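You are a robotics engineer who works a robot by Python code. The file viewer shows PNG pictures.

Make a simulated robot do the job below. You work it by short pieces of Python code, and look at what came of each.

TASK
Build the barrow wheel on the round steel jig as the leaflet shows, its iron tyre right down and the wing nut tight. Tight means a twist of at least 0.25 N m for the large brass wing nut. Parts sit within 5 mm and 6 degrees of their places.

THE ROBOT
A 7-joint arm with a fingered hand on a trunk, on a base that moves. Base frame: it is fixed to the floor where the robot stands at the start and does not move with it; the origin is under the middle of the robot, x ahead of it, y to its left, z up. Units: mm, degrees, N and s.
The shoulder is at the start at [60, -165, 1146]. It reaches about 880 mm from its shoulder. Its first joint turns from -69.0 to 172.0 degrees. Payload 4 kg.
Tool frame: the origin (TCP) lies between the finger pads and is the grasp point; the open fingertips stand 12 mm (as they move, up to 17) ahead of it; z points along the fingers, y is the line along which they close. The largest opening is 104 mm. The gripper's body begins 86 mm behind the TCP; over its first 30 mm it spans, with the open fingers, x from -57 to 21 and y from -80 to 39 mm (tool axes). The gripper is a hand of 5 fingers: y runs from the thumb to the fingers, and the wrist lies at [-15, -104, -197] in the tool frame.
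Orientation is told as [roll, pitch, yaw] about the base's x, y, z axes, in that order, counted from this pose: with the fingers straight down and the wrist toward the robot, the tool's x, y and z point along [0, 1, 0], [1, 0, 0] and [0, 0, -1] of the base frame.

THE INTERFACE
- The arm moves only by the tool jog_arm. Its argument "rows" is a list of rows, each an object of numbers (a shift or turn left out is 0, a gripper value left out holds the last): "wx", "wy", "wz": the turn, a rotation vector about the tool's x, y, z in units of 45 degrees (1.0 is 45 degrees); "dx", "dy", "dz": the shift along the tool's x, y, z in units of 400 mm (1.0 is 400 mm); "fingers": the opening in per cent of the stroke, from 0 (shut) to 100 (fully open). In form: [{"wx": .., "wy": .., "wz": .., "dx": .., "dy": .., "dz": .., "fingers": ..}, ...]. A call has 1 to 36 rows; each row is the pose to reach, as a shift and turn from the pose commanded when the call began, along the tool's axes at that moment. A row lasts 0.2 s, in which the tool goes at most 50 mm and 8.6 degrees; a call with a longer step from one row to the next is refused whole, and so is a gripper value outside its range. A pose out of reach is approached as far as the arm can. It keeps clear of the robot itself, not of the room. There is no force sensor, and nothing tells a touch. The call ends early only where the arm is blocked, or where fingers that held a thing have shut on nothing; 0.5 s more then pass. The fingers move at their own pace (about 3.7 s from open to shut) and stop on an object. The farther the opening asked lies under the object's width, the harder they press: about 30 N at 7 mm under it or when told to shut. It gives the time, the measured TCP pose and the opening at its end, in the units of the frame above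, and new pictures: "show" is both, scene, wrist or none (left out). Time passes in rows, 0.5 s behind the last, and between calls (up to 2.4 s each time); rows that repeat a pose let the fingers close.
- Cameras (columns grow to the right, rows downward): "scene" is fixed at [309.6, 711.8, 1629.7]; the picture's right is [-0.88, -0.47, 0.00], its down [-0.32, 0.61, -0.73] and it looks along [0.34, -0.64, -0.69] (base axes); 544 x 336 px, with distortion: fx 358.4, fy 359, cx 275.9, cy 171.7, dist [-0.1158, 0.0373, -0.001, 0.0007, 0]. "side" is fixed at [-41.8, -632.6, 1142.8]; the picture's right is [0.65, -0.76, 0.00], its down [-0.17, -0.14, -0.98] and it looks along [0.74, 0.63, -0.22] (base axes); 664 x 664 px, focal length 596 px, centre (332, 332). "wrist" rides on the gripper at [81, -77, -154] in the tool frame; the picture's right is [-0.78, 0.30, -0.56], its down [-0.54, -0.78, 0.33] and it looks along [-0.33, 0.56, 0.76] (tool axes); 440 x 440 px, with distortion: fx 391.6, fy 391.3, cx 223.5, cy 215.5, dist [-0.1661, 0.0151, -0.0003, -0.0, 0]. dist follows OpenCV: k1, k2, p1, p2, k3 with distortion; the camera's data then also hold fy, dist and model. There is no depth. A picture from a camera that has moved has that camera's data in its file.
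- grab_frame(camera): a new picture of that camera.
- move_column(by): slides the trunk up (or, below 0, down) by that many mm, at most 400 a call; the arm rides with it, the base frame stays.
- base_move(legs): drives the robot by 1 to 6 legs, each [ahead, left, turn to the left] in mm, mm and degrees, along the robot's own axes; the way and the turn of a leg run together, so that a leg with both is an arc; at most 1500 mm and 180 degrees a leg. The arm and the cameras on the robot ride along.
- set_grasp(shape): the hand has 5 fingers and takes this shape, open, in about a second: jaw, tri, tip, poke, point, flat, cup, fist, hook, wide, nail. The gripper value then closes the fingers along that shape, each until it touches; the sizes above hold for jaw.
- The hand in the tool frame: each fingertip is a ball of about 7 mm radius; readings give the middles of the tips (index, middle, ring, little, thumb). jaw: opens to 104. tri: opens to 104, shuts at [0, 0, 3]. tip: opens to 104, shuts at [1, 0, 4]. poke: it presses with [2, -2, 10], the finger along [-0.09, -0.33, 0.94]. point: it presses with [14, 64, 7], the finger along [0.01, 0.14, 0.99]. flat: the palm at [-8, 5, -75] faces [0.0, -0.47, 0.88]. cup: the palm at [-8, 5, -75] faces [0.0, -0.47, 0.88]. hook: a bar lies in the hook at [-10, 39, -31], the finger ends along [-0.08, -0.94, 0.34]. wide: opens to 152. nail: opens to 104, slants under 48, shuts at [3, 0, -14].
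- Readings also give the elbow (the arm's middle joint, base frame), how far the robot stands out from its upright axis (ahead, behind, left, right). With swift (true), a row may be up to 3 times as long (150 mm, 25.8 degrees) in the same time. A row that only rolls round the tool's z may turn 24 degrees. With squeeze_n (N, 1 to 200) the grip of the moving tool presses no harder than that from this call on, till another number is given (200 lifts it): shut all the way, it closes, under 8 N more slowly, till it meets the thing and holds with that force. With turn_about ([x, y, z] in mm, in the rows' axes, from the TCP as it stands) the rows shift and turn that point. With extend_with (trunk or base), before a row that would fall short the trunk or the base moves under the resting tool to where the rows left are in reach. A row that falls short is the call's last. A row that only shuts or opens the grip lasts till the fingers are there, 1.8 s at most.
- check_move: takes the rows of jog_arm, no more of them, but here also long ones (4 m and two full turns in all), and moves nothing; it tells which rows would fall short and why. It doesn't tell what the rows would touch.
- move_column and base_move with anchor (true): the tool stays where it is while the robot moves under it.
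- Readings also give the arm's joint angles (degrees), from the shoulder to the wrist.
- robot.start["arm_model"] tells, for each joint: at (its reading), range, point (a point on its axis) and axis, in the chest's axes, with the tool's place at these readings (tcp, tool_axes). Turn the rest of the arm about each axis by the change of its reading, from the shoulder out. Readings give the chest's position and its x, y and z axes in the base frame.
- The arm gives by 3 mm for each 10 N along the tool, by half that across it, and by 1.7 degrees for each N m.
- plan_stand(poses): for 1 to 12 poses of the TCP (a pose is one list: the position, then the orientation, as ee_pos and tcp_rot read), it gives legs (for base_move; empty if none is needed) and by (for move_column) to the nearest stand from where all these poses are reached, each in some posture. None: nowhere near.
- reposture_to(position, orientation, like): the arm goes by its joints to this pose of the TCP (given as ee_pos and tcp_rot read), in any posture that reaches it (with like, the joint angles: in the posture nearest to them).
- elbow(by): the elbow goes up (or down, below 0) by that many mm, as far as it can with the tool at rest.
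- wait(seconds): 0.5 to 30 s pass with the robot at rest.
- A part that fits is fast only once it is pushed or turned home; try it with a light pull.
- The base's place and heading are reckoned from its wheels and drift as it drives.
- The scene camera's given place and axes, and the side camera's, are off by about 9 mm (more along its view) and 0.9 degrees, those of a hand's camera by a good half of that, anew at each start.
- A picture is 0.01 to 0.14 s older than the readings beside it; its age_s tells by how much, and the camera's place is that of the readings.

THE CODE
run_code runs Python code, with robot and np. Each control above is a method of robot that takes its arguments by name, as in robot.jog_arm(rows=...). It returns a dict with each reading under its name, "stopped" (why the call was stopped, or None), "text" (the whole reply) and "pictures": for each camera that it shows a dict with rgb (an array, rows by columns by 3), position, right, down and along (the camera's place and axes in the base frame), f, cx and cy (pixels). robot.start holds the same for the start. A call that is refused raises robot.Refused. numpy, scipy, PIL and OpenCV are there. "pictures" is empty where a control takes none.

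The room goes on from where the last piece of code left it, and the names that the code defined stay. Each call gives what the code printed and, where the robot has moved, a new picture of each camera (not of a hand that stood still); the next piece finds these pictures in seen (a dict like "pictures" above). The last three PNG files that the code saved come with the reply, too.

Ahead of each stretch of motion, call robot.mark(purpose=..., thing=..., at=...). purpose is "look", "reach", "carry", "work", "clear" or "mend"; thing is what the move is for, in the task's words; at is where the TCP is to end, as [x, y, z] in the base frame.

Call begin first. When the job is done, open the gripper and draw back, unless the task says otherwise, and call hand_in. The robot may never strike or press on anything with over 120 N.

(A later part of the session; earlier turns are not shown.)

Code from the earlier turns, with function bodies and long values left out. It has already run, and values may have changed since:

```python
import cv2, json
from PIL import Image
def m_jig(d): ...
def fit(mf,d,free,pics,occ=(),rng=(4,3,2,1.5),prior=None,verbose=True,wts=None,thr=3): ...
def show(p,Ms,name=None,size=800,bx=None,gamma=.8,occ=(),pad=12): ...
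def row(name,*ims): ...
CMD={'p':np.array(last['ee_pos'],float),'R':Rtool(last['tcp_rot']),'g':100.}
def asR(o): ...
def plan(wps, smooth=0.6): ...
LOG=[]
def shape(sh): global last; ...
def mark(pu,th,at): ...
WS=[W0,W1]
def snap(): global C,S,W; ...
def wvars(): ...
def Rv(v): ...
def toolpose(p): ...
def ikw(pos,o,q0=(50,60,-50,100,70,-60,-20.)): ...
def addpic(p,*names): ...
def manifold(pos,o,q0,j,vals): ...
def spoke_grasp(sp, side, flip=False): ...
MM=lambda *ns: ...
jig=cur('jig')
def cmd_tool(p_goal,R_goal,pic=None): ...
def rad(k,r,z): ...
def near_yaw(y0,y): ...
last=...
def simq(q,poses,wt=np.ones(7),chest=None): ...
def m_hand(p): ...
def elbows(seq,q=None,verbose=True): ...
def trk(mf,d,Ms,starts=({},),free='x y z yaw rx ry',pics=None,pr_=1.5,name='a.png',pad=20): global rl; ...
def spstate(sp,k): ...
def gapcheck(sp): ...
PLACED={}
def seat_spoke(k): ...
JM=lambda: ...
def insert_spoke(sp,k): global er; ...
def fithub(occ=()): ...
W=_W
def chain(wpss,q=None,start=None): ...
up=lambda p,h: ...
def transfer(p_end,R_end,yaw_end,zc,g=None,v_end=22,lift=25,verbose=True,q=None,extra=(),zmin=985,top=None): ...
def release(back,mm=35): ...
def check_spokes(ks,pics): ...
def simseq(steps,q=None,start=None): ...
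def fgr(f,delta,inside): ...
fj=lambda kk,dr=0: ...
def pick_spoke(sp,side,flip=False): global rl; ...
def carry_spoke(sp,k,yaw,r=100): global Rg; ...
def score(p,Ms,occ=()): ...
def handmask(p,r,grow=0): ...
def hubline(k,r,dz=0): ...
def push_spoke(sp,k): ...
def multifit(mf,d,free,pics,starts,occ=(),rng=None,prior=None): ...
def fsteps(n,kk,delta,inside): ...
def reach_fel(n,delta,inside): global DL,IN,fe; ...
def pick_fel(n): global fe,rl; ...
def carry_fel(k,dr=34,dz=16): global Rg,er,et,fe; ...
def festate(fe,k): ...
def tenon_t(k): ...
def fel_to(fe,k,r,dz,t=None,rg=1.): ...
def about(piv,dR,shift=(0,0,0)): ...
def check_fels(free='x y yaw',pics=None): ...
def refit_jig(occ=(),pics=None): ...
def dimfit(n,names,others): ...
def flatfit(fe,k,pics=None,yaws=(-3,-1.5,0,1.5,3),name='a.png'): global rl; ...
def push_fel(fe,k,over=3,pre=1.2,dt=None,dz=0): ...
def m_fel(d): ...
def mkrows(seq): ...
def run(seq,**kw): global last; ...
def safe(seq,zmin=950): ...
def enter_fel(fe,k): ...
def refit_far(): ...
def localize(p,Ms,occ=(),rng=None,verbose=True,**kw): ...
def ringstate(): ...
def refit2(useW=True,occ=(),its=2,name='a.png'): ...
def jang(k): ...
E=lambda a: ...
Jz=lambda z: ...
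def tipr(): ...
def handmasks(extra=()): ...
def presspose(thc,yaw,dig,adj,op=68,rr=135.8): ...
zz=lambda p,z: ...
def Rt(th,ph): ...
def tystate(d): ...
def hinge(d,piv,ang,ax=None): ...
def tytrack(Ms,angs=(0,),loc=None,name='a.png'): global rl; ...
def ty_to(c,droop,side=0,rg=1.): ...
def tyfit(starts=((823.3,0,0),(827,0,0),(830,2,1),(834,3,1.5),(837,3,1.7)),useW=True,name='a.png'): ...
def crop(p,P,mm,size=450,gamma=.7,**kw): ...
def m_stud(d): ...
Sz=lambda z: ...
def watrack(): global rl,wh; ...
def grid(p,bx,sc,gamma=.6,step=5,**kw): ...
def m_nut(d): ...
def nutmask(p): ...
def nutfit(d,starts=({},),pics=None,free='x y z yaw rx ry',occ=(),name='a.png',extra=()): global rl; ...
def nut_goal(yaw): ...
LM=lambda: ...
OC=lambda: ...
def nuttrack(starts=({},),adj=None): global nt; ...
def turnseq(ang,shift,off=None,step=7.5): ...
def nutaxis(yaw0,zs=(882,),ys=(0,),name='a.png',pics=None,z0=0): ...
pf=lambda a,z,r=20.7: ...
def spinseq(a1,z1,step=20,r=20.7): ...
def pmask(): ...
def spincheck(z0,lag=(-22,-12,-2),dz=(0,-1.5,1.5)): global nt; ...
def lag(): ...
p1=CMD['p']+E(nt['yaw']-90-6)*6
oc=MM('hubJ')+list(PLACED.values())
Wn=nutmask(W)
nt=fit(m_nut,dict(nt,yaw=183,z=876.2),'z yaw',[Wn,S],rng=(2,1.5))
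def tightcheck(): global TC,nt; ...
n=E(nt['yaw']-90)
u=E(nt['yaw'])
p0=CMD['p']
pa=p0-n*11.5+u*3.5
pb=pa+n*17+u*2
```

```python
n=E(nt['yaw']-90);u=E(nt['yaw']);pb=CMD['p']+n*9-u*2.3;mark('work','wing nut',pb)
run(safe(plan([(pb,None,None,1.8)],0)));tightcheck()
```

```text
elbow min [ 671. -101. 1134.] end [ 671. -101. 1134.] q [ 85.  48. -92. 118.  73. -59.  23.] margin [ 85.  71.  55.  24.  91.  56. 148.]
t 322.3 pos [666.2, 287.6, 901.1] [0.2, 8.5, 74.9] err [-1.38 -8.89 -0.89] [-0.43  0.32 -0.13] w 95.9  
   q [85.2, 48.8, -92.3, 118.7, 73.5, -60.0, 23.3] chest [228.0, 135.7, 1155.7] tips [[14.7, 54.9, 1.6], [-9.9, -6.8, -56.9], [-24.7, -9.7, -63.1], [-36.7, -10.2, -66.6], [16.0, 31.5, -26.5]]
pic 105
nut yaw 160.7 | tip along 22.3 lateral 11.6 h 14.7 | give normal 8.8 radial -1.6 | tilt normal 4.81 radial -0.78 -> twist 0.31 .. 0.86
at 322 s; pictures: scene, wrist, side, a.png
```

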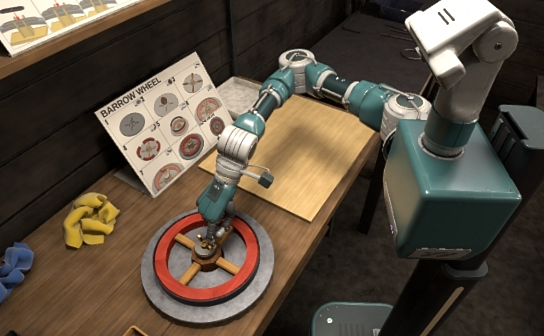

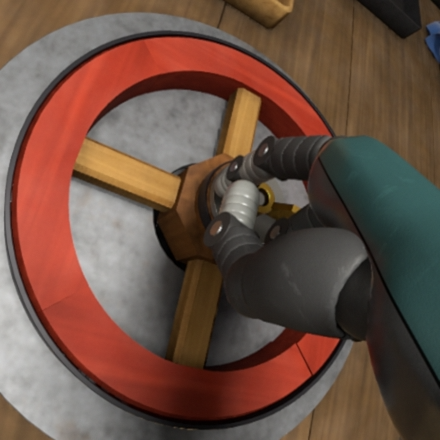

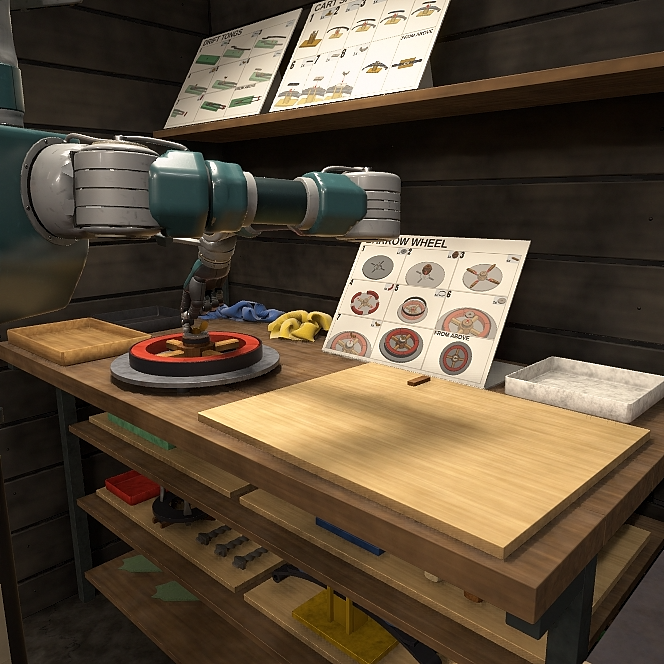

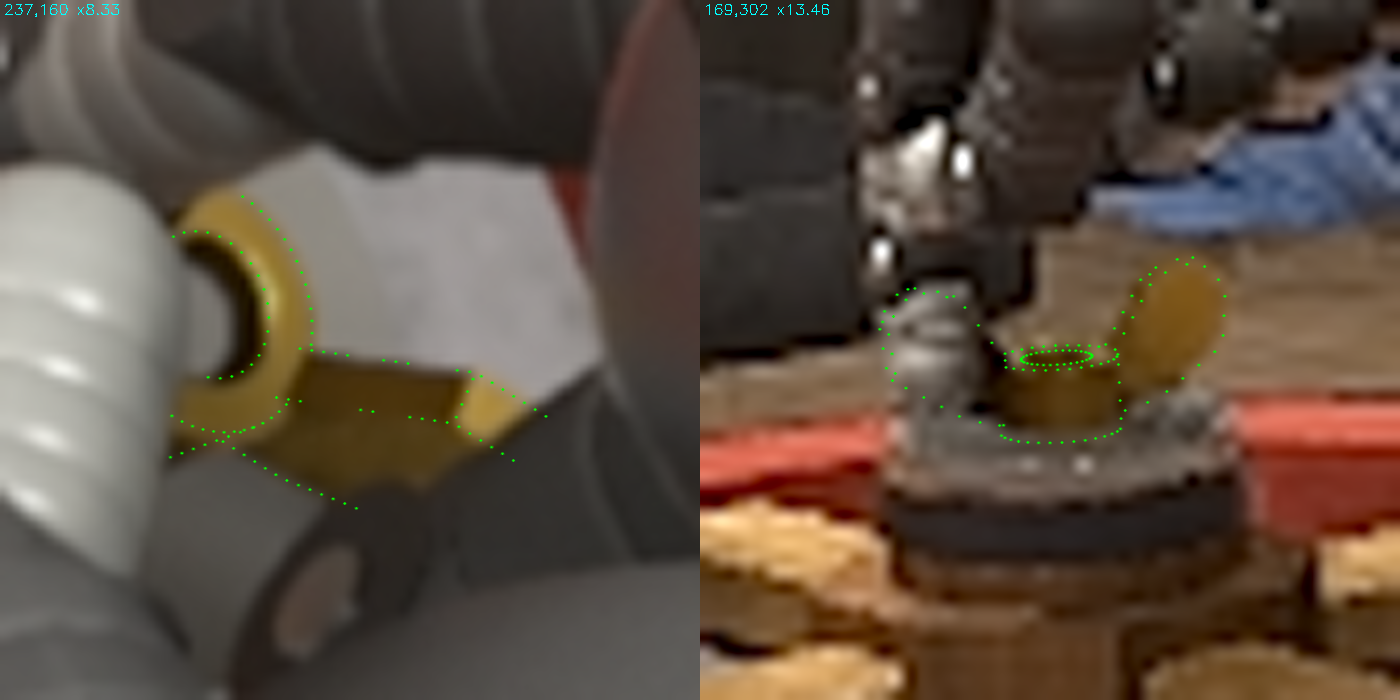

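```python
n=E(nt['yaw']-90);u=E(nt['yaw']);pb=CMD['p']+n*5.5-u*2.0;mark('work','wing nut',pb)
run(safe(plan([(pb,None,None,1.8)],0)));tightcheck()
```

```text
elbow min [ 671.  -96. 1133.] end [ 671.  -96. 1133.] q [ 85.  47. -92. 117.  74. -59.  23.] margin [ 85.  70.  55.  27.  90.  56. 149.]
t 323.6 pos [667.7, 290.8, 901.9] [0.3, 8.4, 75.5] err [ -3.59 -10.22  -0.09] [-0.31  0.39  0.46] w 95.9  
   q [85.1, 48.2, -92.2, 117.8, 74.1, -59.9, 22.4] chest [227.6, 136.0, 1155.3] tips [[14.7, 53.7, 3.1], [-9.9, -6.8, -56.9], [-24.7, -9.7, -63.1], [-36.7, -10.2, -66.6], [16.0, 31.5, -26.5]]
pic 106
nut yaw 155.9 | tip along 22.2 lateral 11.5 h 14.1 | give normal 10.8 radial -0.9 | tilt normal 5.78 radial -0.55 -> twist 0.37 .. 1.03
at 324 s; pictures: scene, wrist, side, a.png
```

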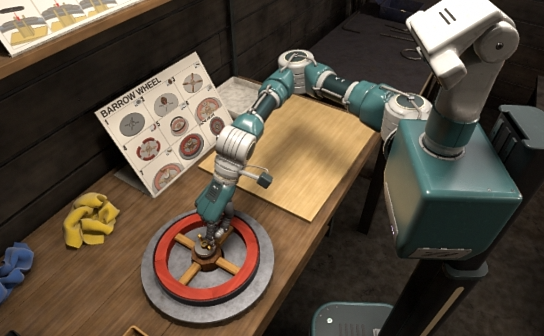

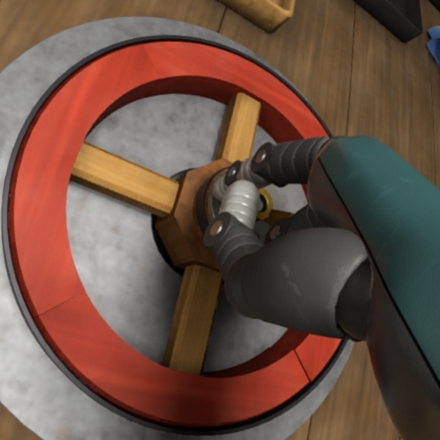

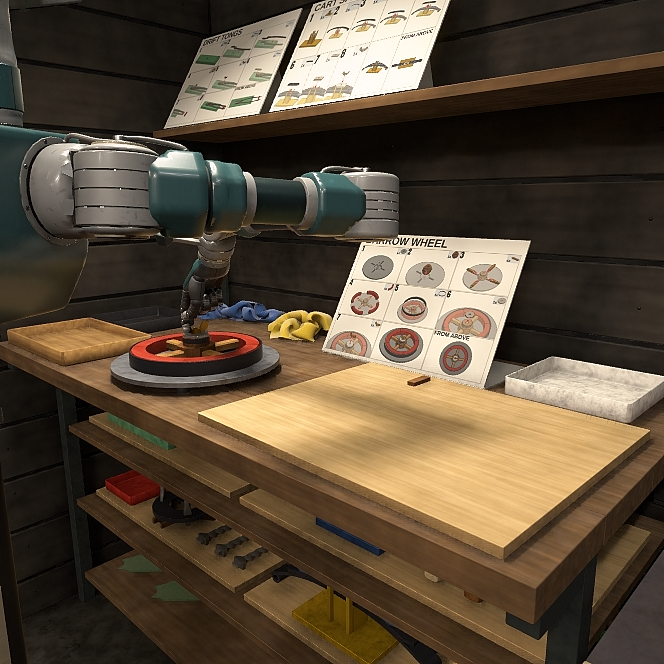

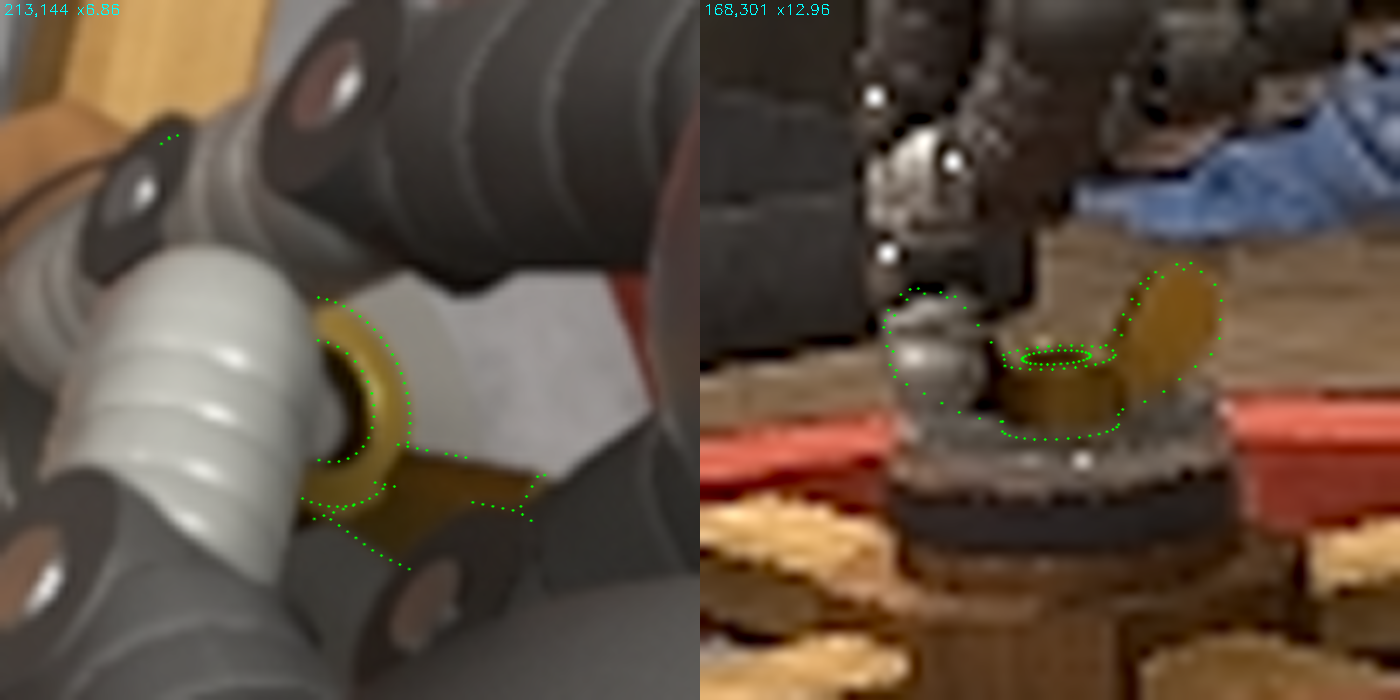

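```python
n=E(nt['yaw']-90);pa=CMD['p']-n*25;pe=np.array([700,185,1020.]);mark('clear','wing nut',pe)
run(safe(plan([(pa,None,None,7),(up(pa,40),None,None,20),(pe,asR(75))])))
shape('jaw');snap();handmasks()
W['adj']=np.array([1.5,.5,-1,0,0,0.]);localize(W,LM(),OC()+[m_nut(nt)])
Wn=nutmask(W);c=[fit(m_nut,dict(nt,yaw=nt['yaw']+a),'yaw z',[Wn,S,C],rng=(2,1.5),verbose=False) for a in range(-5,50,5)]
nf=max(c,key=lambda d:sum(score(p,[m_nut(d)]) for p in(Wn,S,C)));print('nut',nf['yaw'],nf['z'])
refit2(occ=[m_nut(nf)]);PT=PLACED.pop('tyre');ty=tyfit(((823.3,0,0),(826,0,0)),name='c.png');PLACED['tyre']=PT
row('b.png',crop(W,Sz(880),50,600),crop(S,Sz(880),50,600),show(Wn,[m_nut(nf)],size=600))
```

```text
elbow min [ 670.  -98. 1133.] end [ 594. -222. 1165.] q [ 94.  72. -82. 123.  96. -62.   2.] margin [ 76.  71.  55.  20.  68.  53. 149.]
t 326.2 pos [701.4, 184.7, 1019.5] [0.1, 0.2, 75.1] err [ 1.4 -0.3 -0.5] [-0.17  0.15  0.1 ] w 95.9  
   q [93.7, 72.5, -81.9, 123.6, 96.2, -62.3, 1.8] chest [229.4, 140.2, 1156.2] tips [[13.8, 61.1, -0.1], [-9.9, -6.8, -56.9], [-24.7, -9.7, -63.1], [-36.7, -10.2, -66.6], [16.0, 31.5, -26.5]]
t 327.1 pos [701.5, 184.6, 1019.0] [0.0, 0.2, 75.0] err [ 1.5 -0.4 -1. ] [-0.19  0.05 -0.  ] w 96.0  
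   q [93.7, 72.5, -82.0, 123.7, 96.1, -62.3, 1.9] chest [229.3, 140.4, 1156.2] tips [[6.5, 58.3, 3.5], [-11.3, 54.4, 4.4], [-27.2, 48.6, 1.7], [-43.1, 47.5, -15.8], [1.0, -55.3, 2.9]]
pic 107
adj [ 2.06 -1.54 -0.54  0.02  0.03  0.05] n 514 med 0.24
nut 156.9017879956661 876.3373144901125
adj [ 1.53 -1.27 -0.37 -0.01 -0.   -0.01] n 469 med 0.19
{'x': 693.55, 'y': 350.22, 'yaw': -5.0} n 380 med 0.25
0 centre r,t,z [69.31 -0.78  0.  ] inner tip [17.01 -1.1   0.  ] outer tip [121.61  -0.46   0.  ]
1 centre r,t,z [69.8  -0.41  0.  ] inner tip [17.5  -0.57  0.  ] outer tip [122.1   -0.26   0.  ]
2 centre r,t,z [69.28 -0.79  0.  ] inner tip [16.98 -0.64  0.  ] outer tip [121.58  -0.94   0.  ]
3 centre r,t,z [67.14 -1.1   0.  ] inner tip [14.85 -0.8   0.  ] outer tip [119.44  -1.4    0.  ]
f0 r 102.5 t -0.4 yaw 0.1  out [ 0.8  0.7  0.5  0.3 -0. ]
f1 r 102.8 t 0.1 yaw 0.3  out [0.9 0.9 0.8 0.6 0.3]
f2 r 102.7 t -0.6 yaw -0.5  out [0.4 0.6 0.7 0.7 0.6]
f3 r 102.6 t -1.1 yaw -0.2  out [ 1.   0.8  0.6  0.3 -0.1]
score 450 centre [  0.23  -0.82 823.42] gap at 0,45,.. [-0.2 -0.5 -0.3  0.2  0.7  1.   0.8  0.3]
at 327 s; pictures: scene, wrist, side, a.png, c.png, b.png
```

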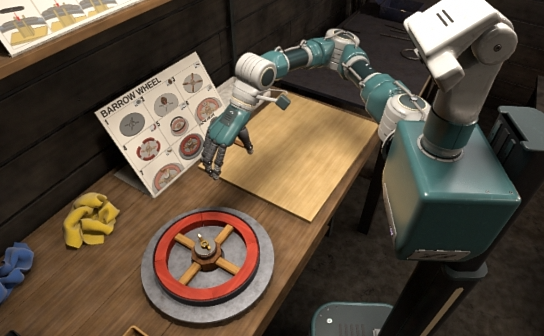

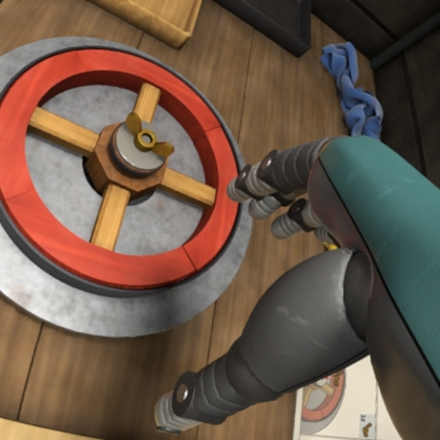

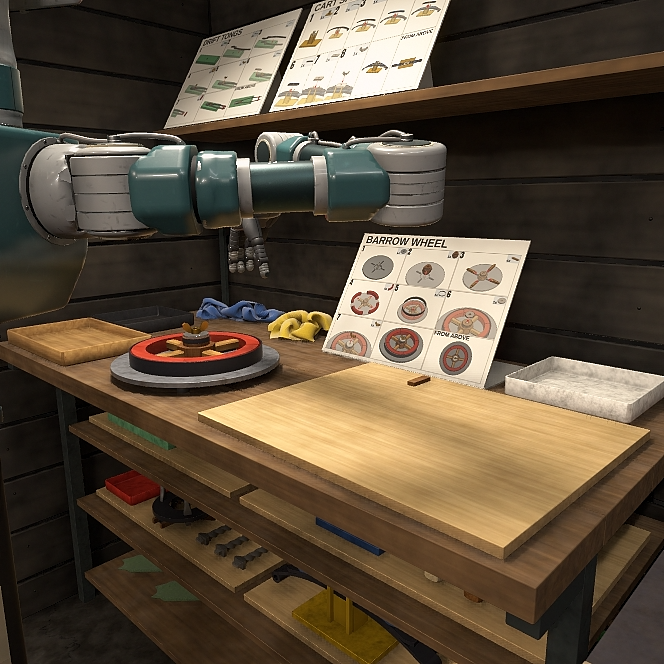

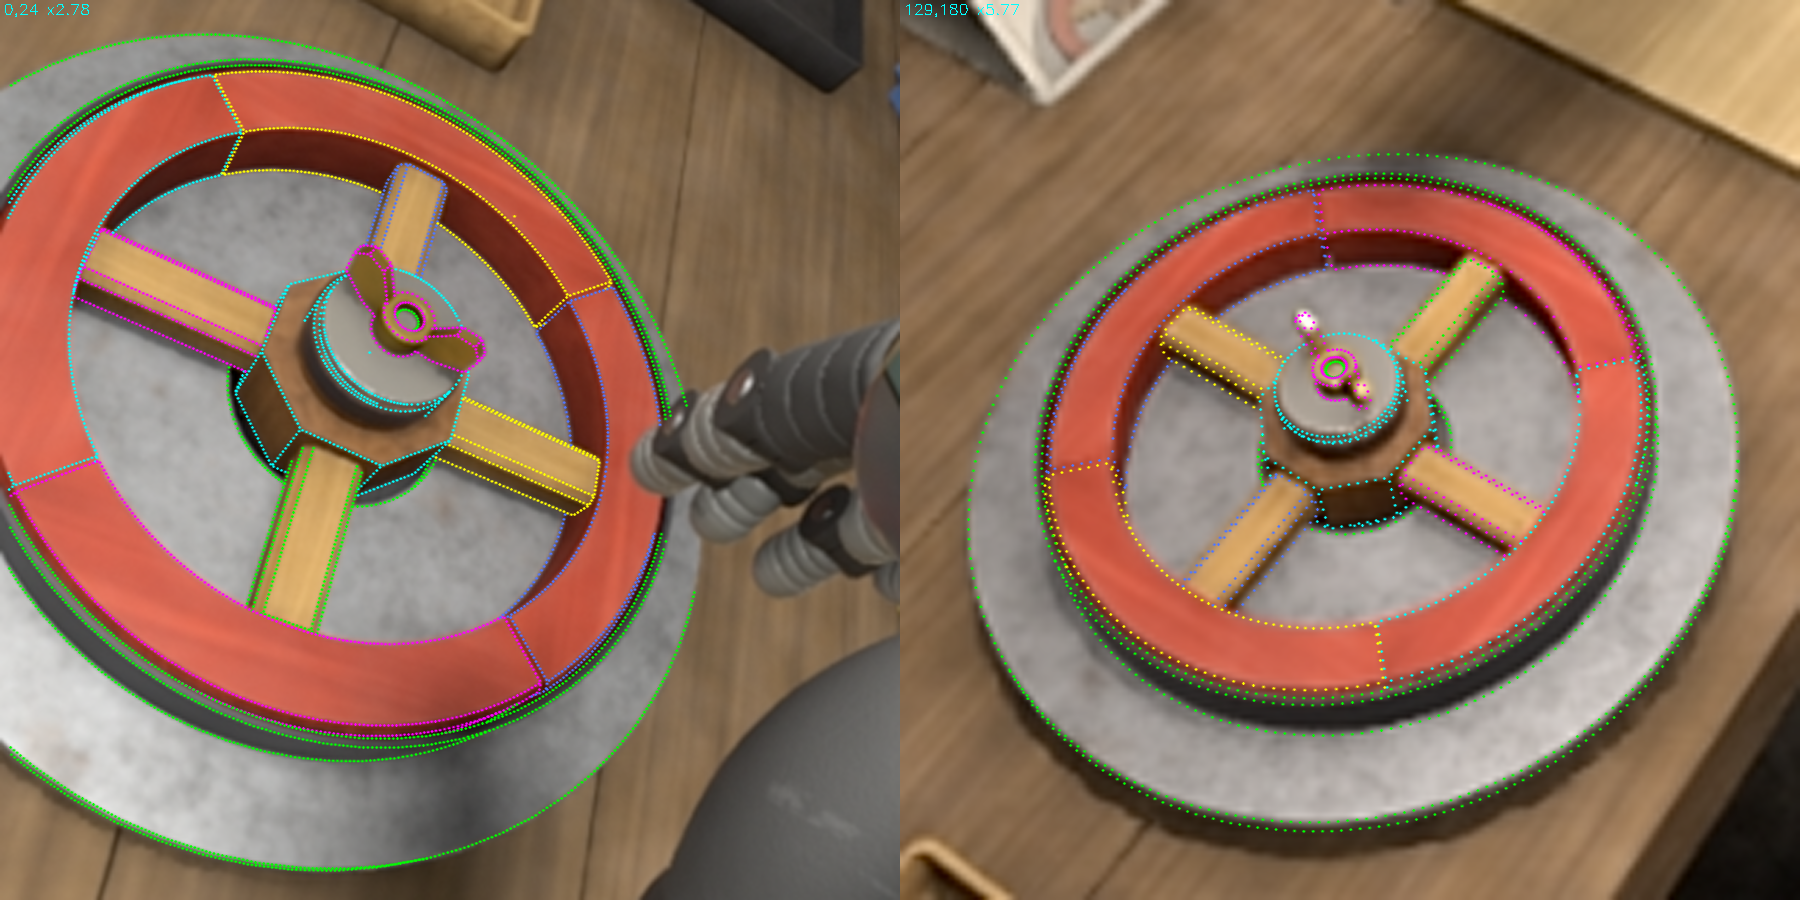

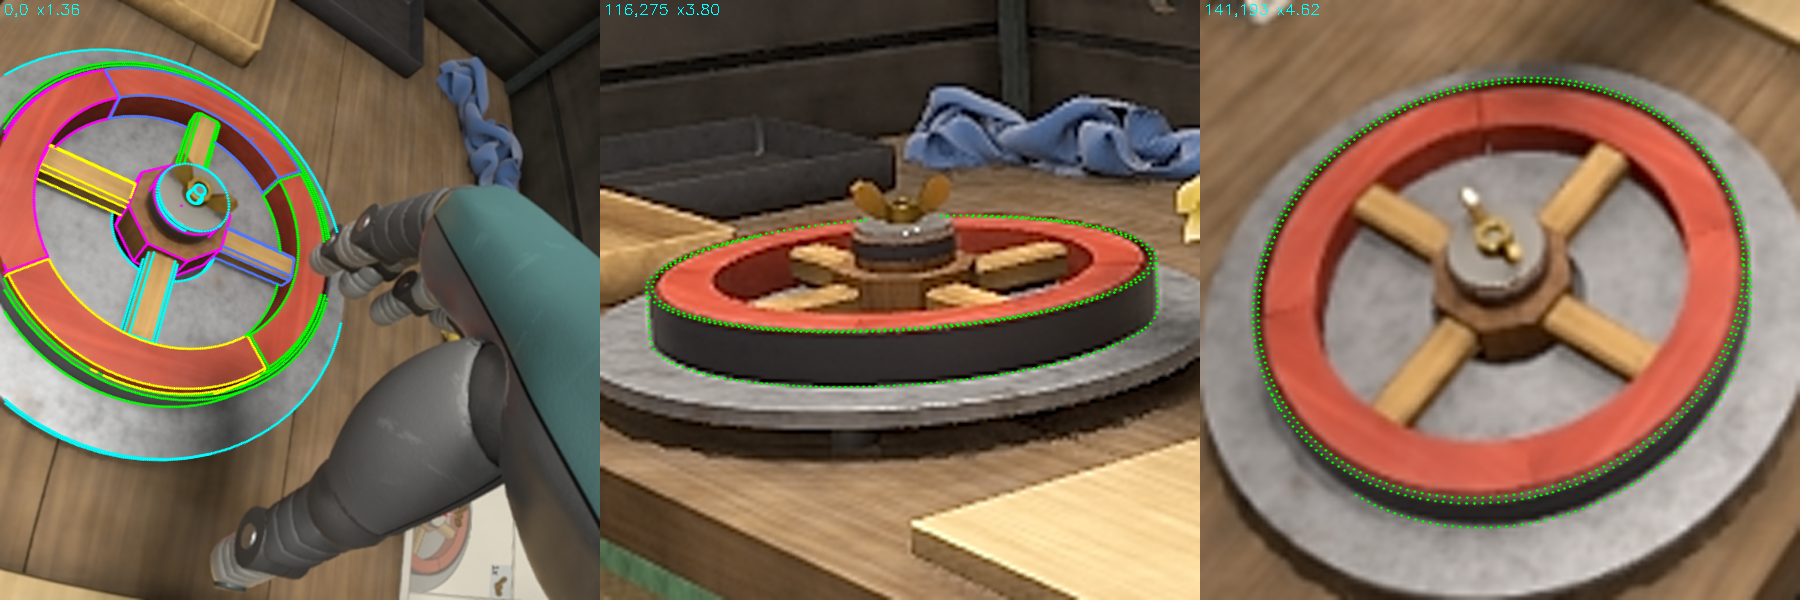

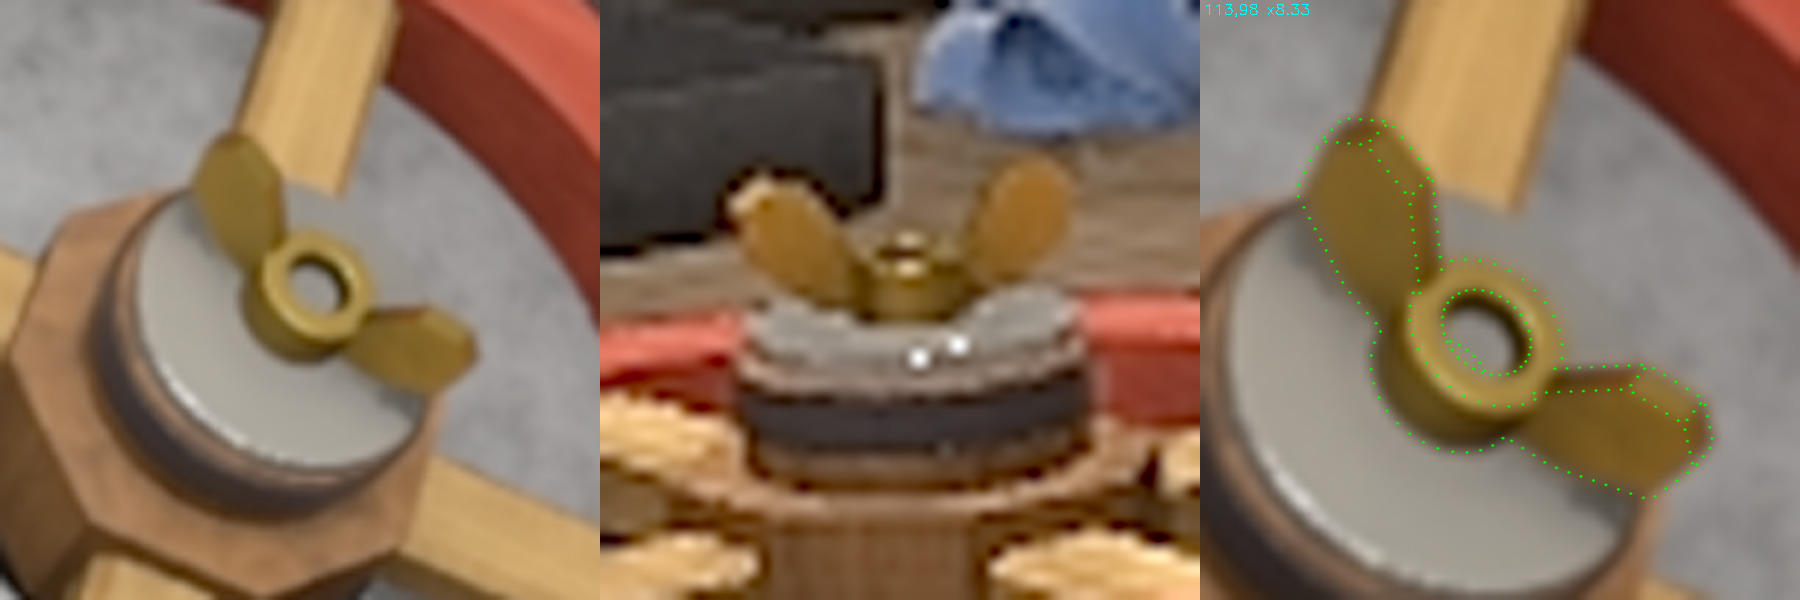

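```python
P0=robot.start['pictures'];print(list(P0))
a=np.hstack([P0['scene']['rgb'],C['rgb']]).astype(np.uint8);Image.fromarray(cv2.resize(a,None,fx=1.7,fy=1.7,interpolation=cv2.INTER_CUBIC)).save('a.png')
if 'side' in P0: Image.fromarray(np.hstack([P0['side']['rgb'],S['rgb']]).astype(np.uint8)).save('b.png')
```

```text
['scene', 'wrist', 'side']
at 327 s; pictures: a.png, b.png
```

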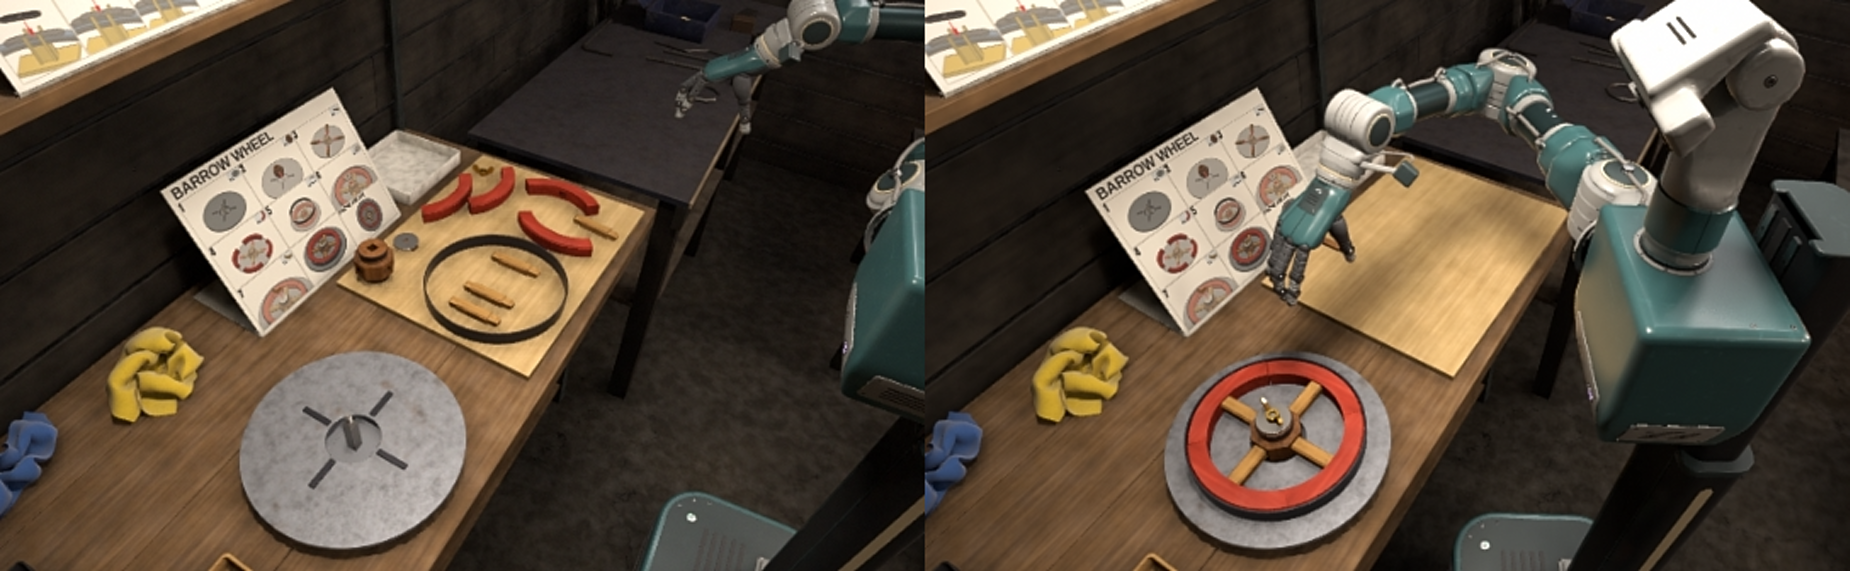

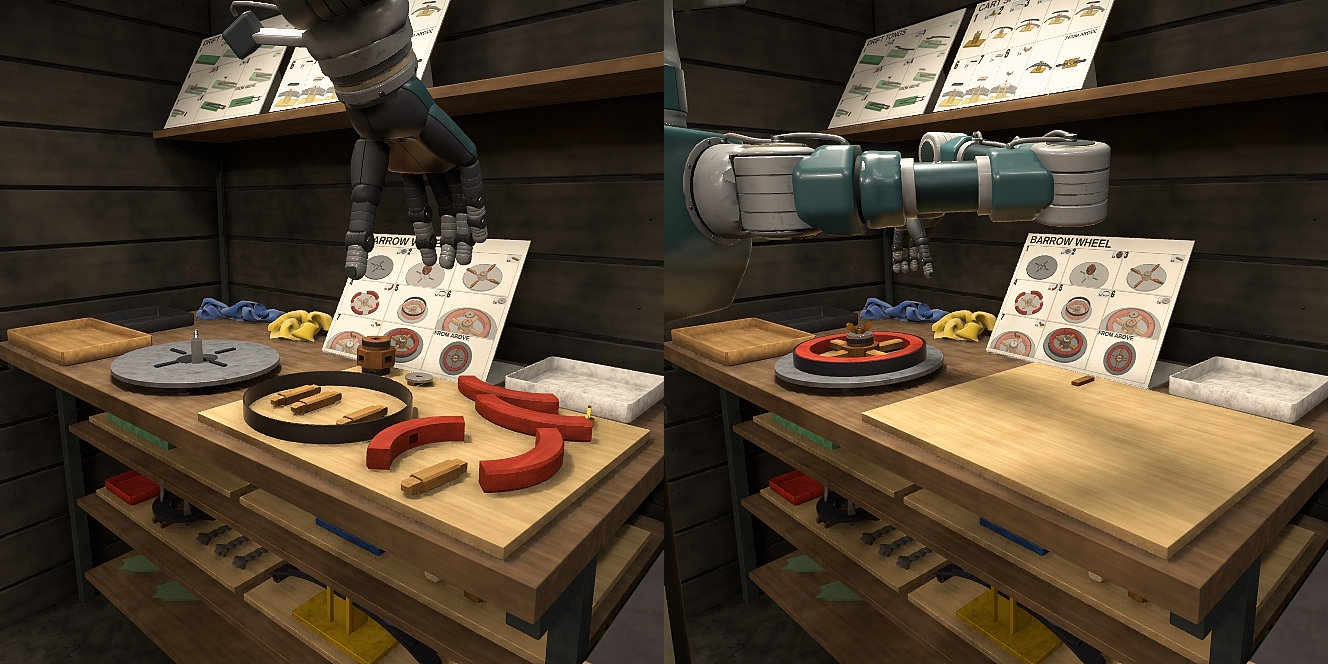

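Request:
hand_in()

```text
Handed in.
```

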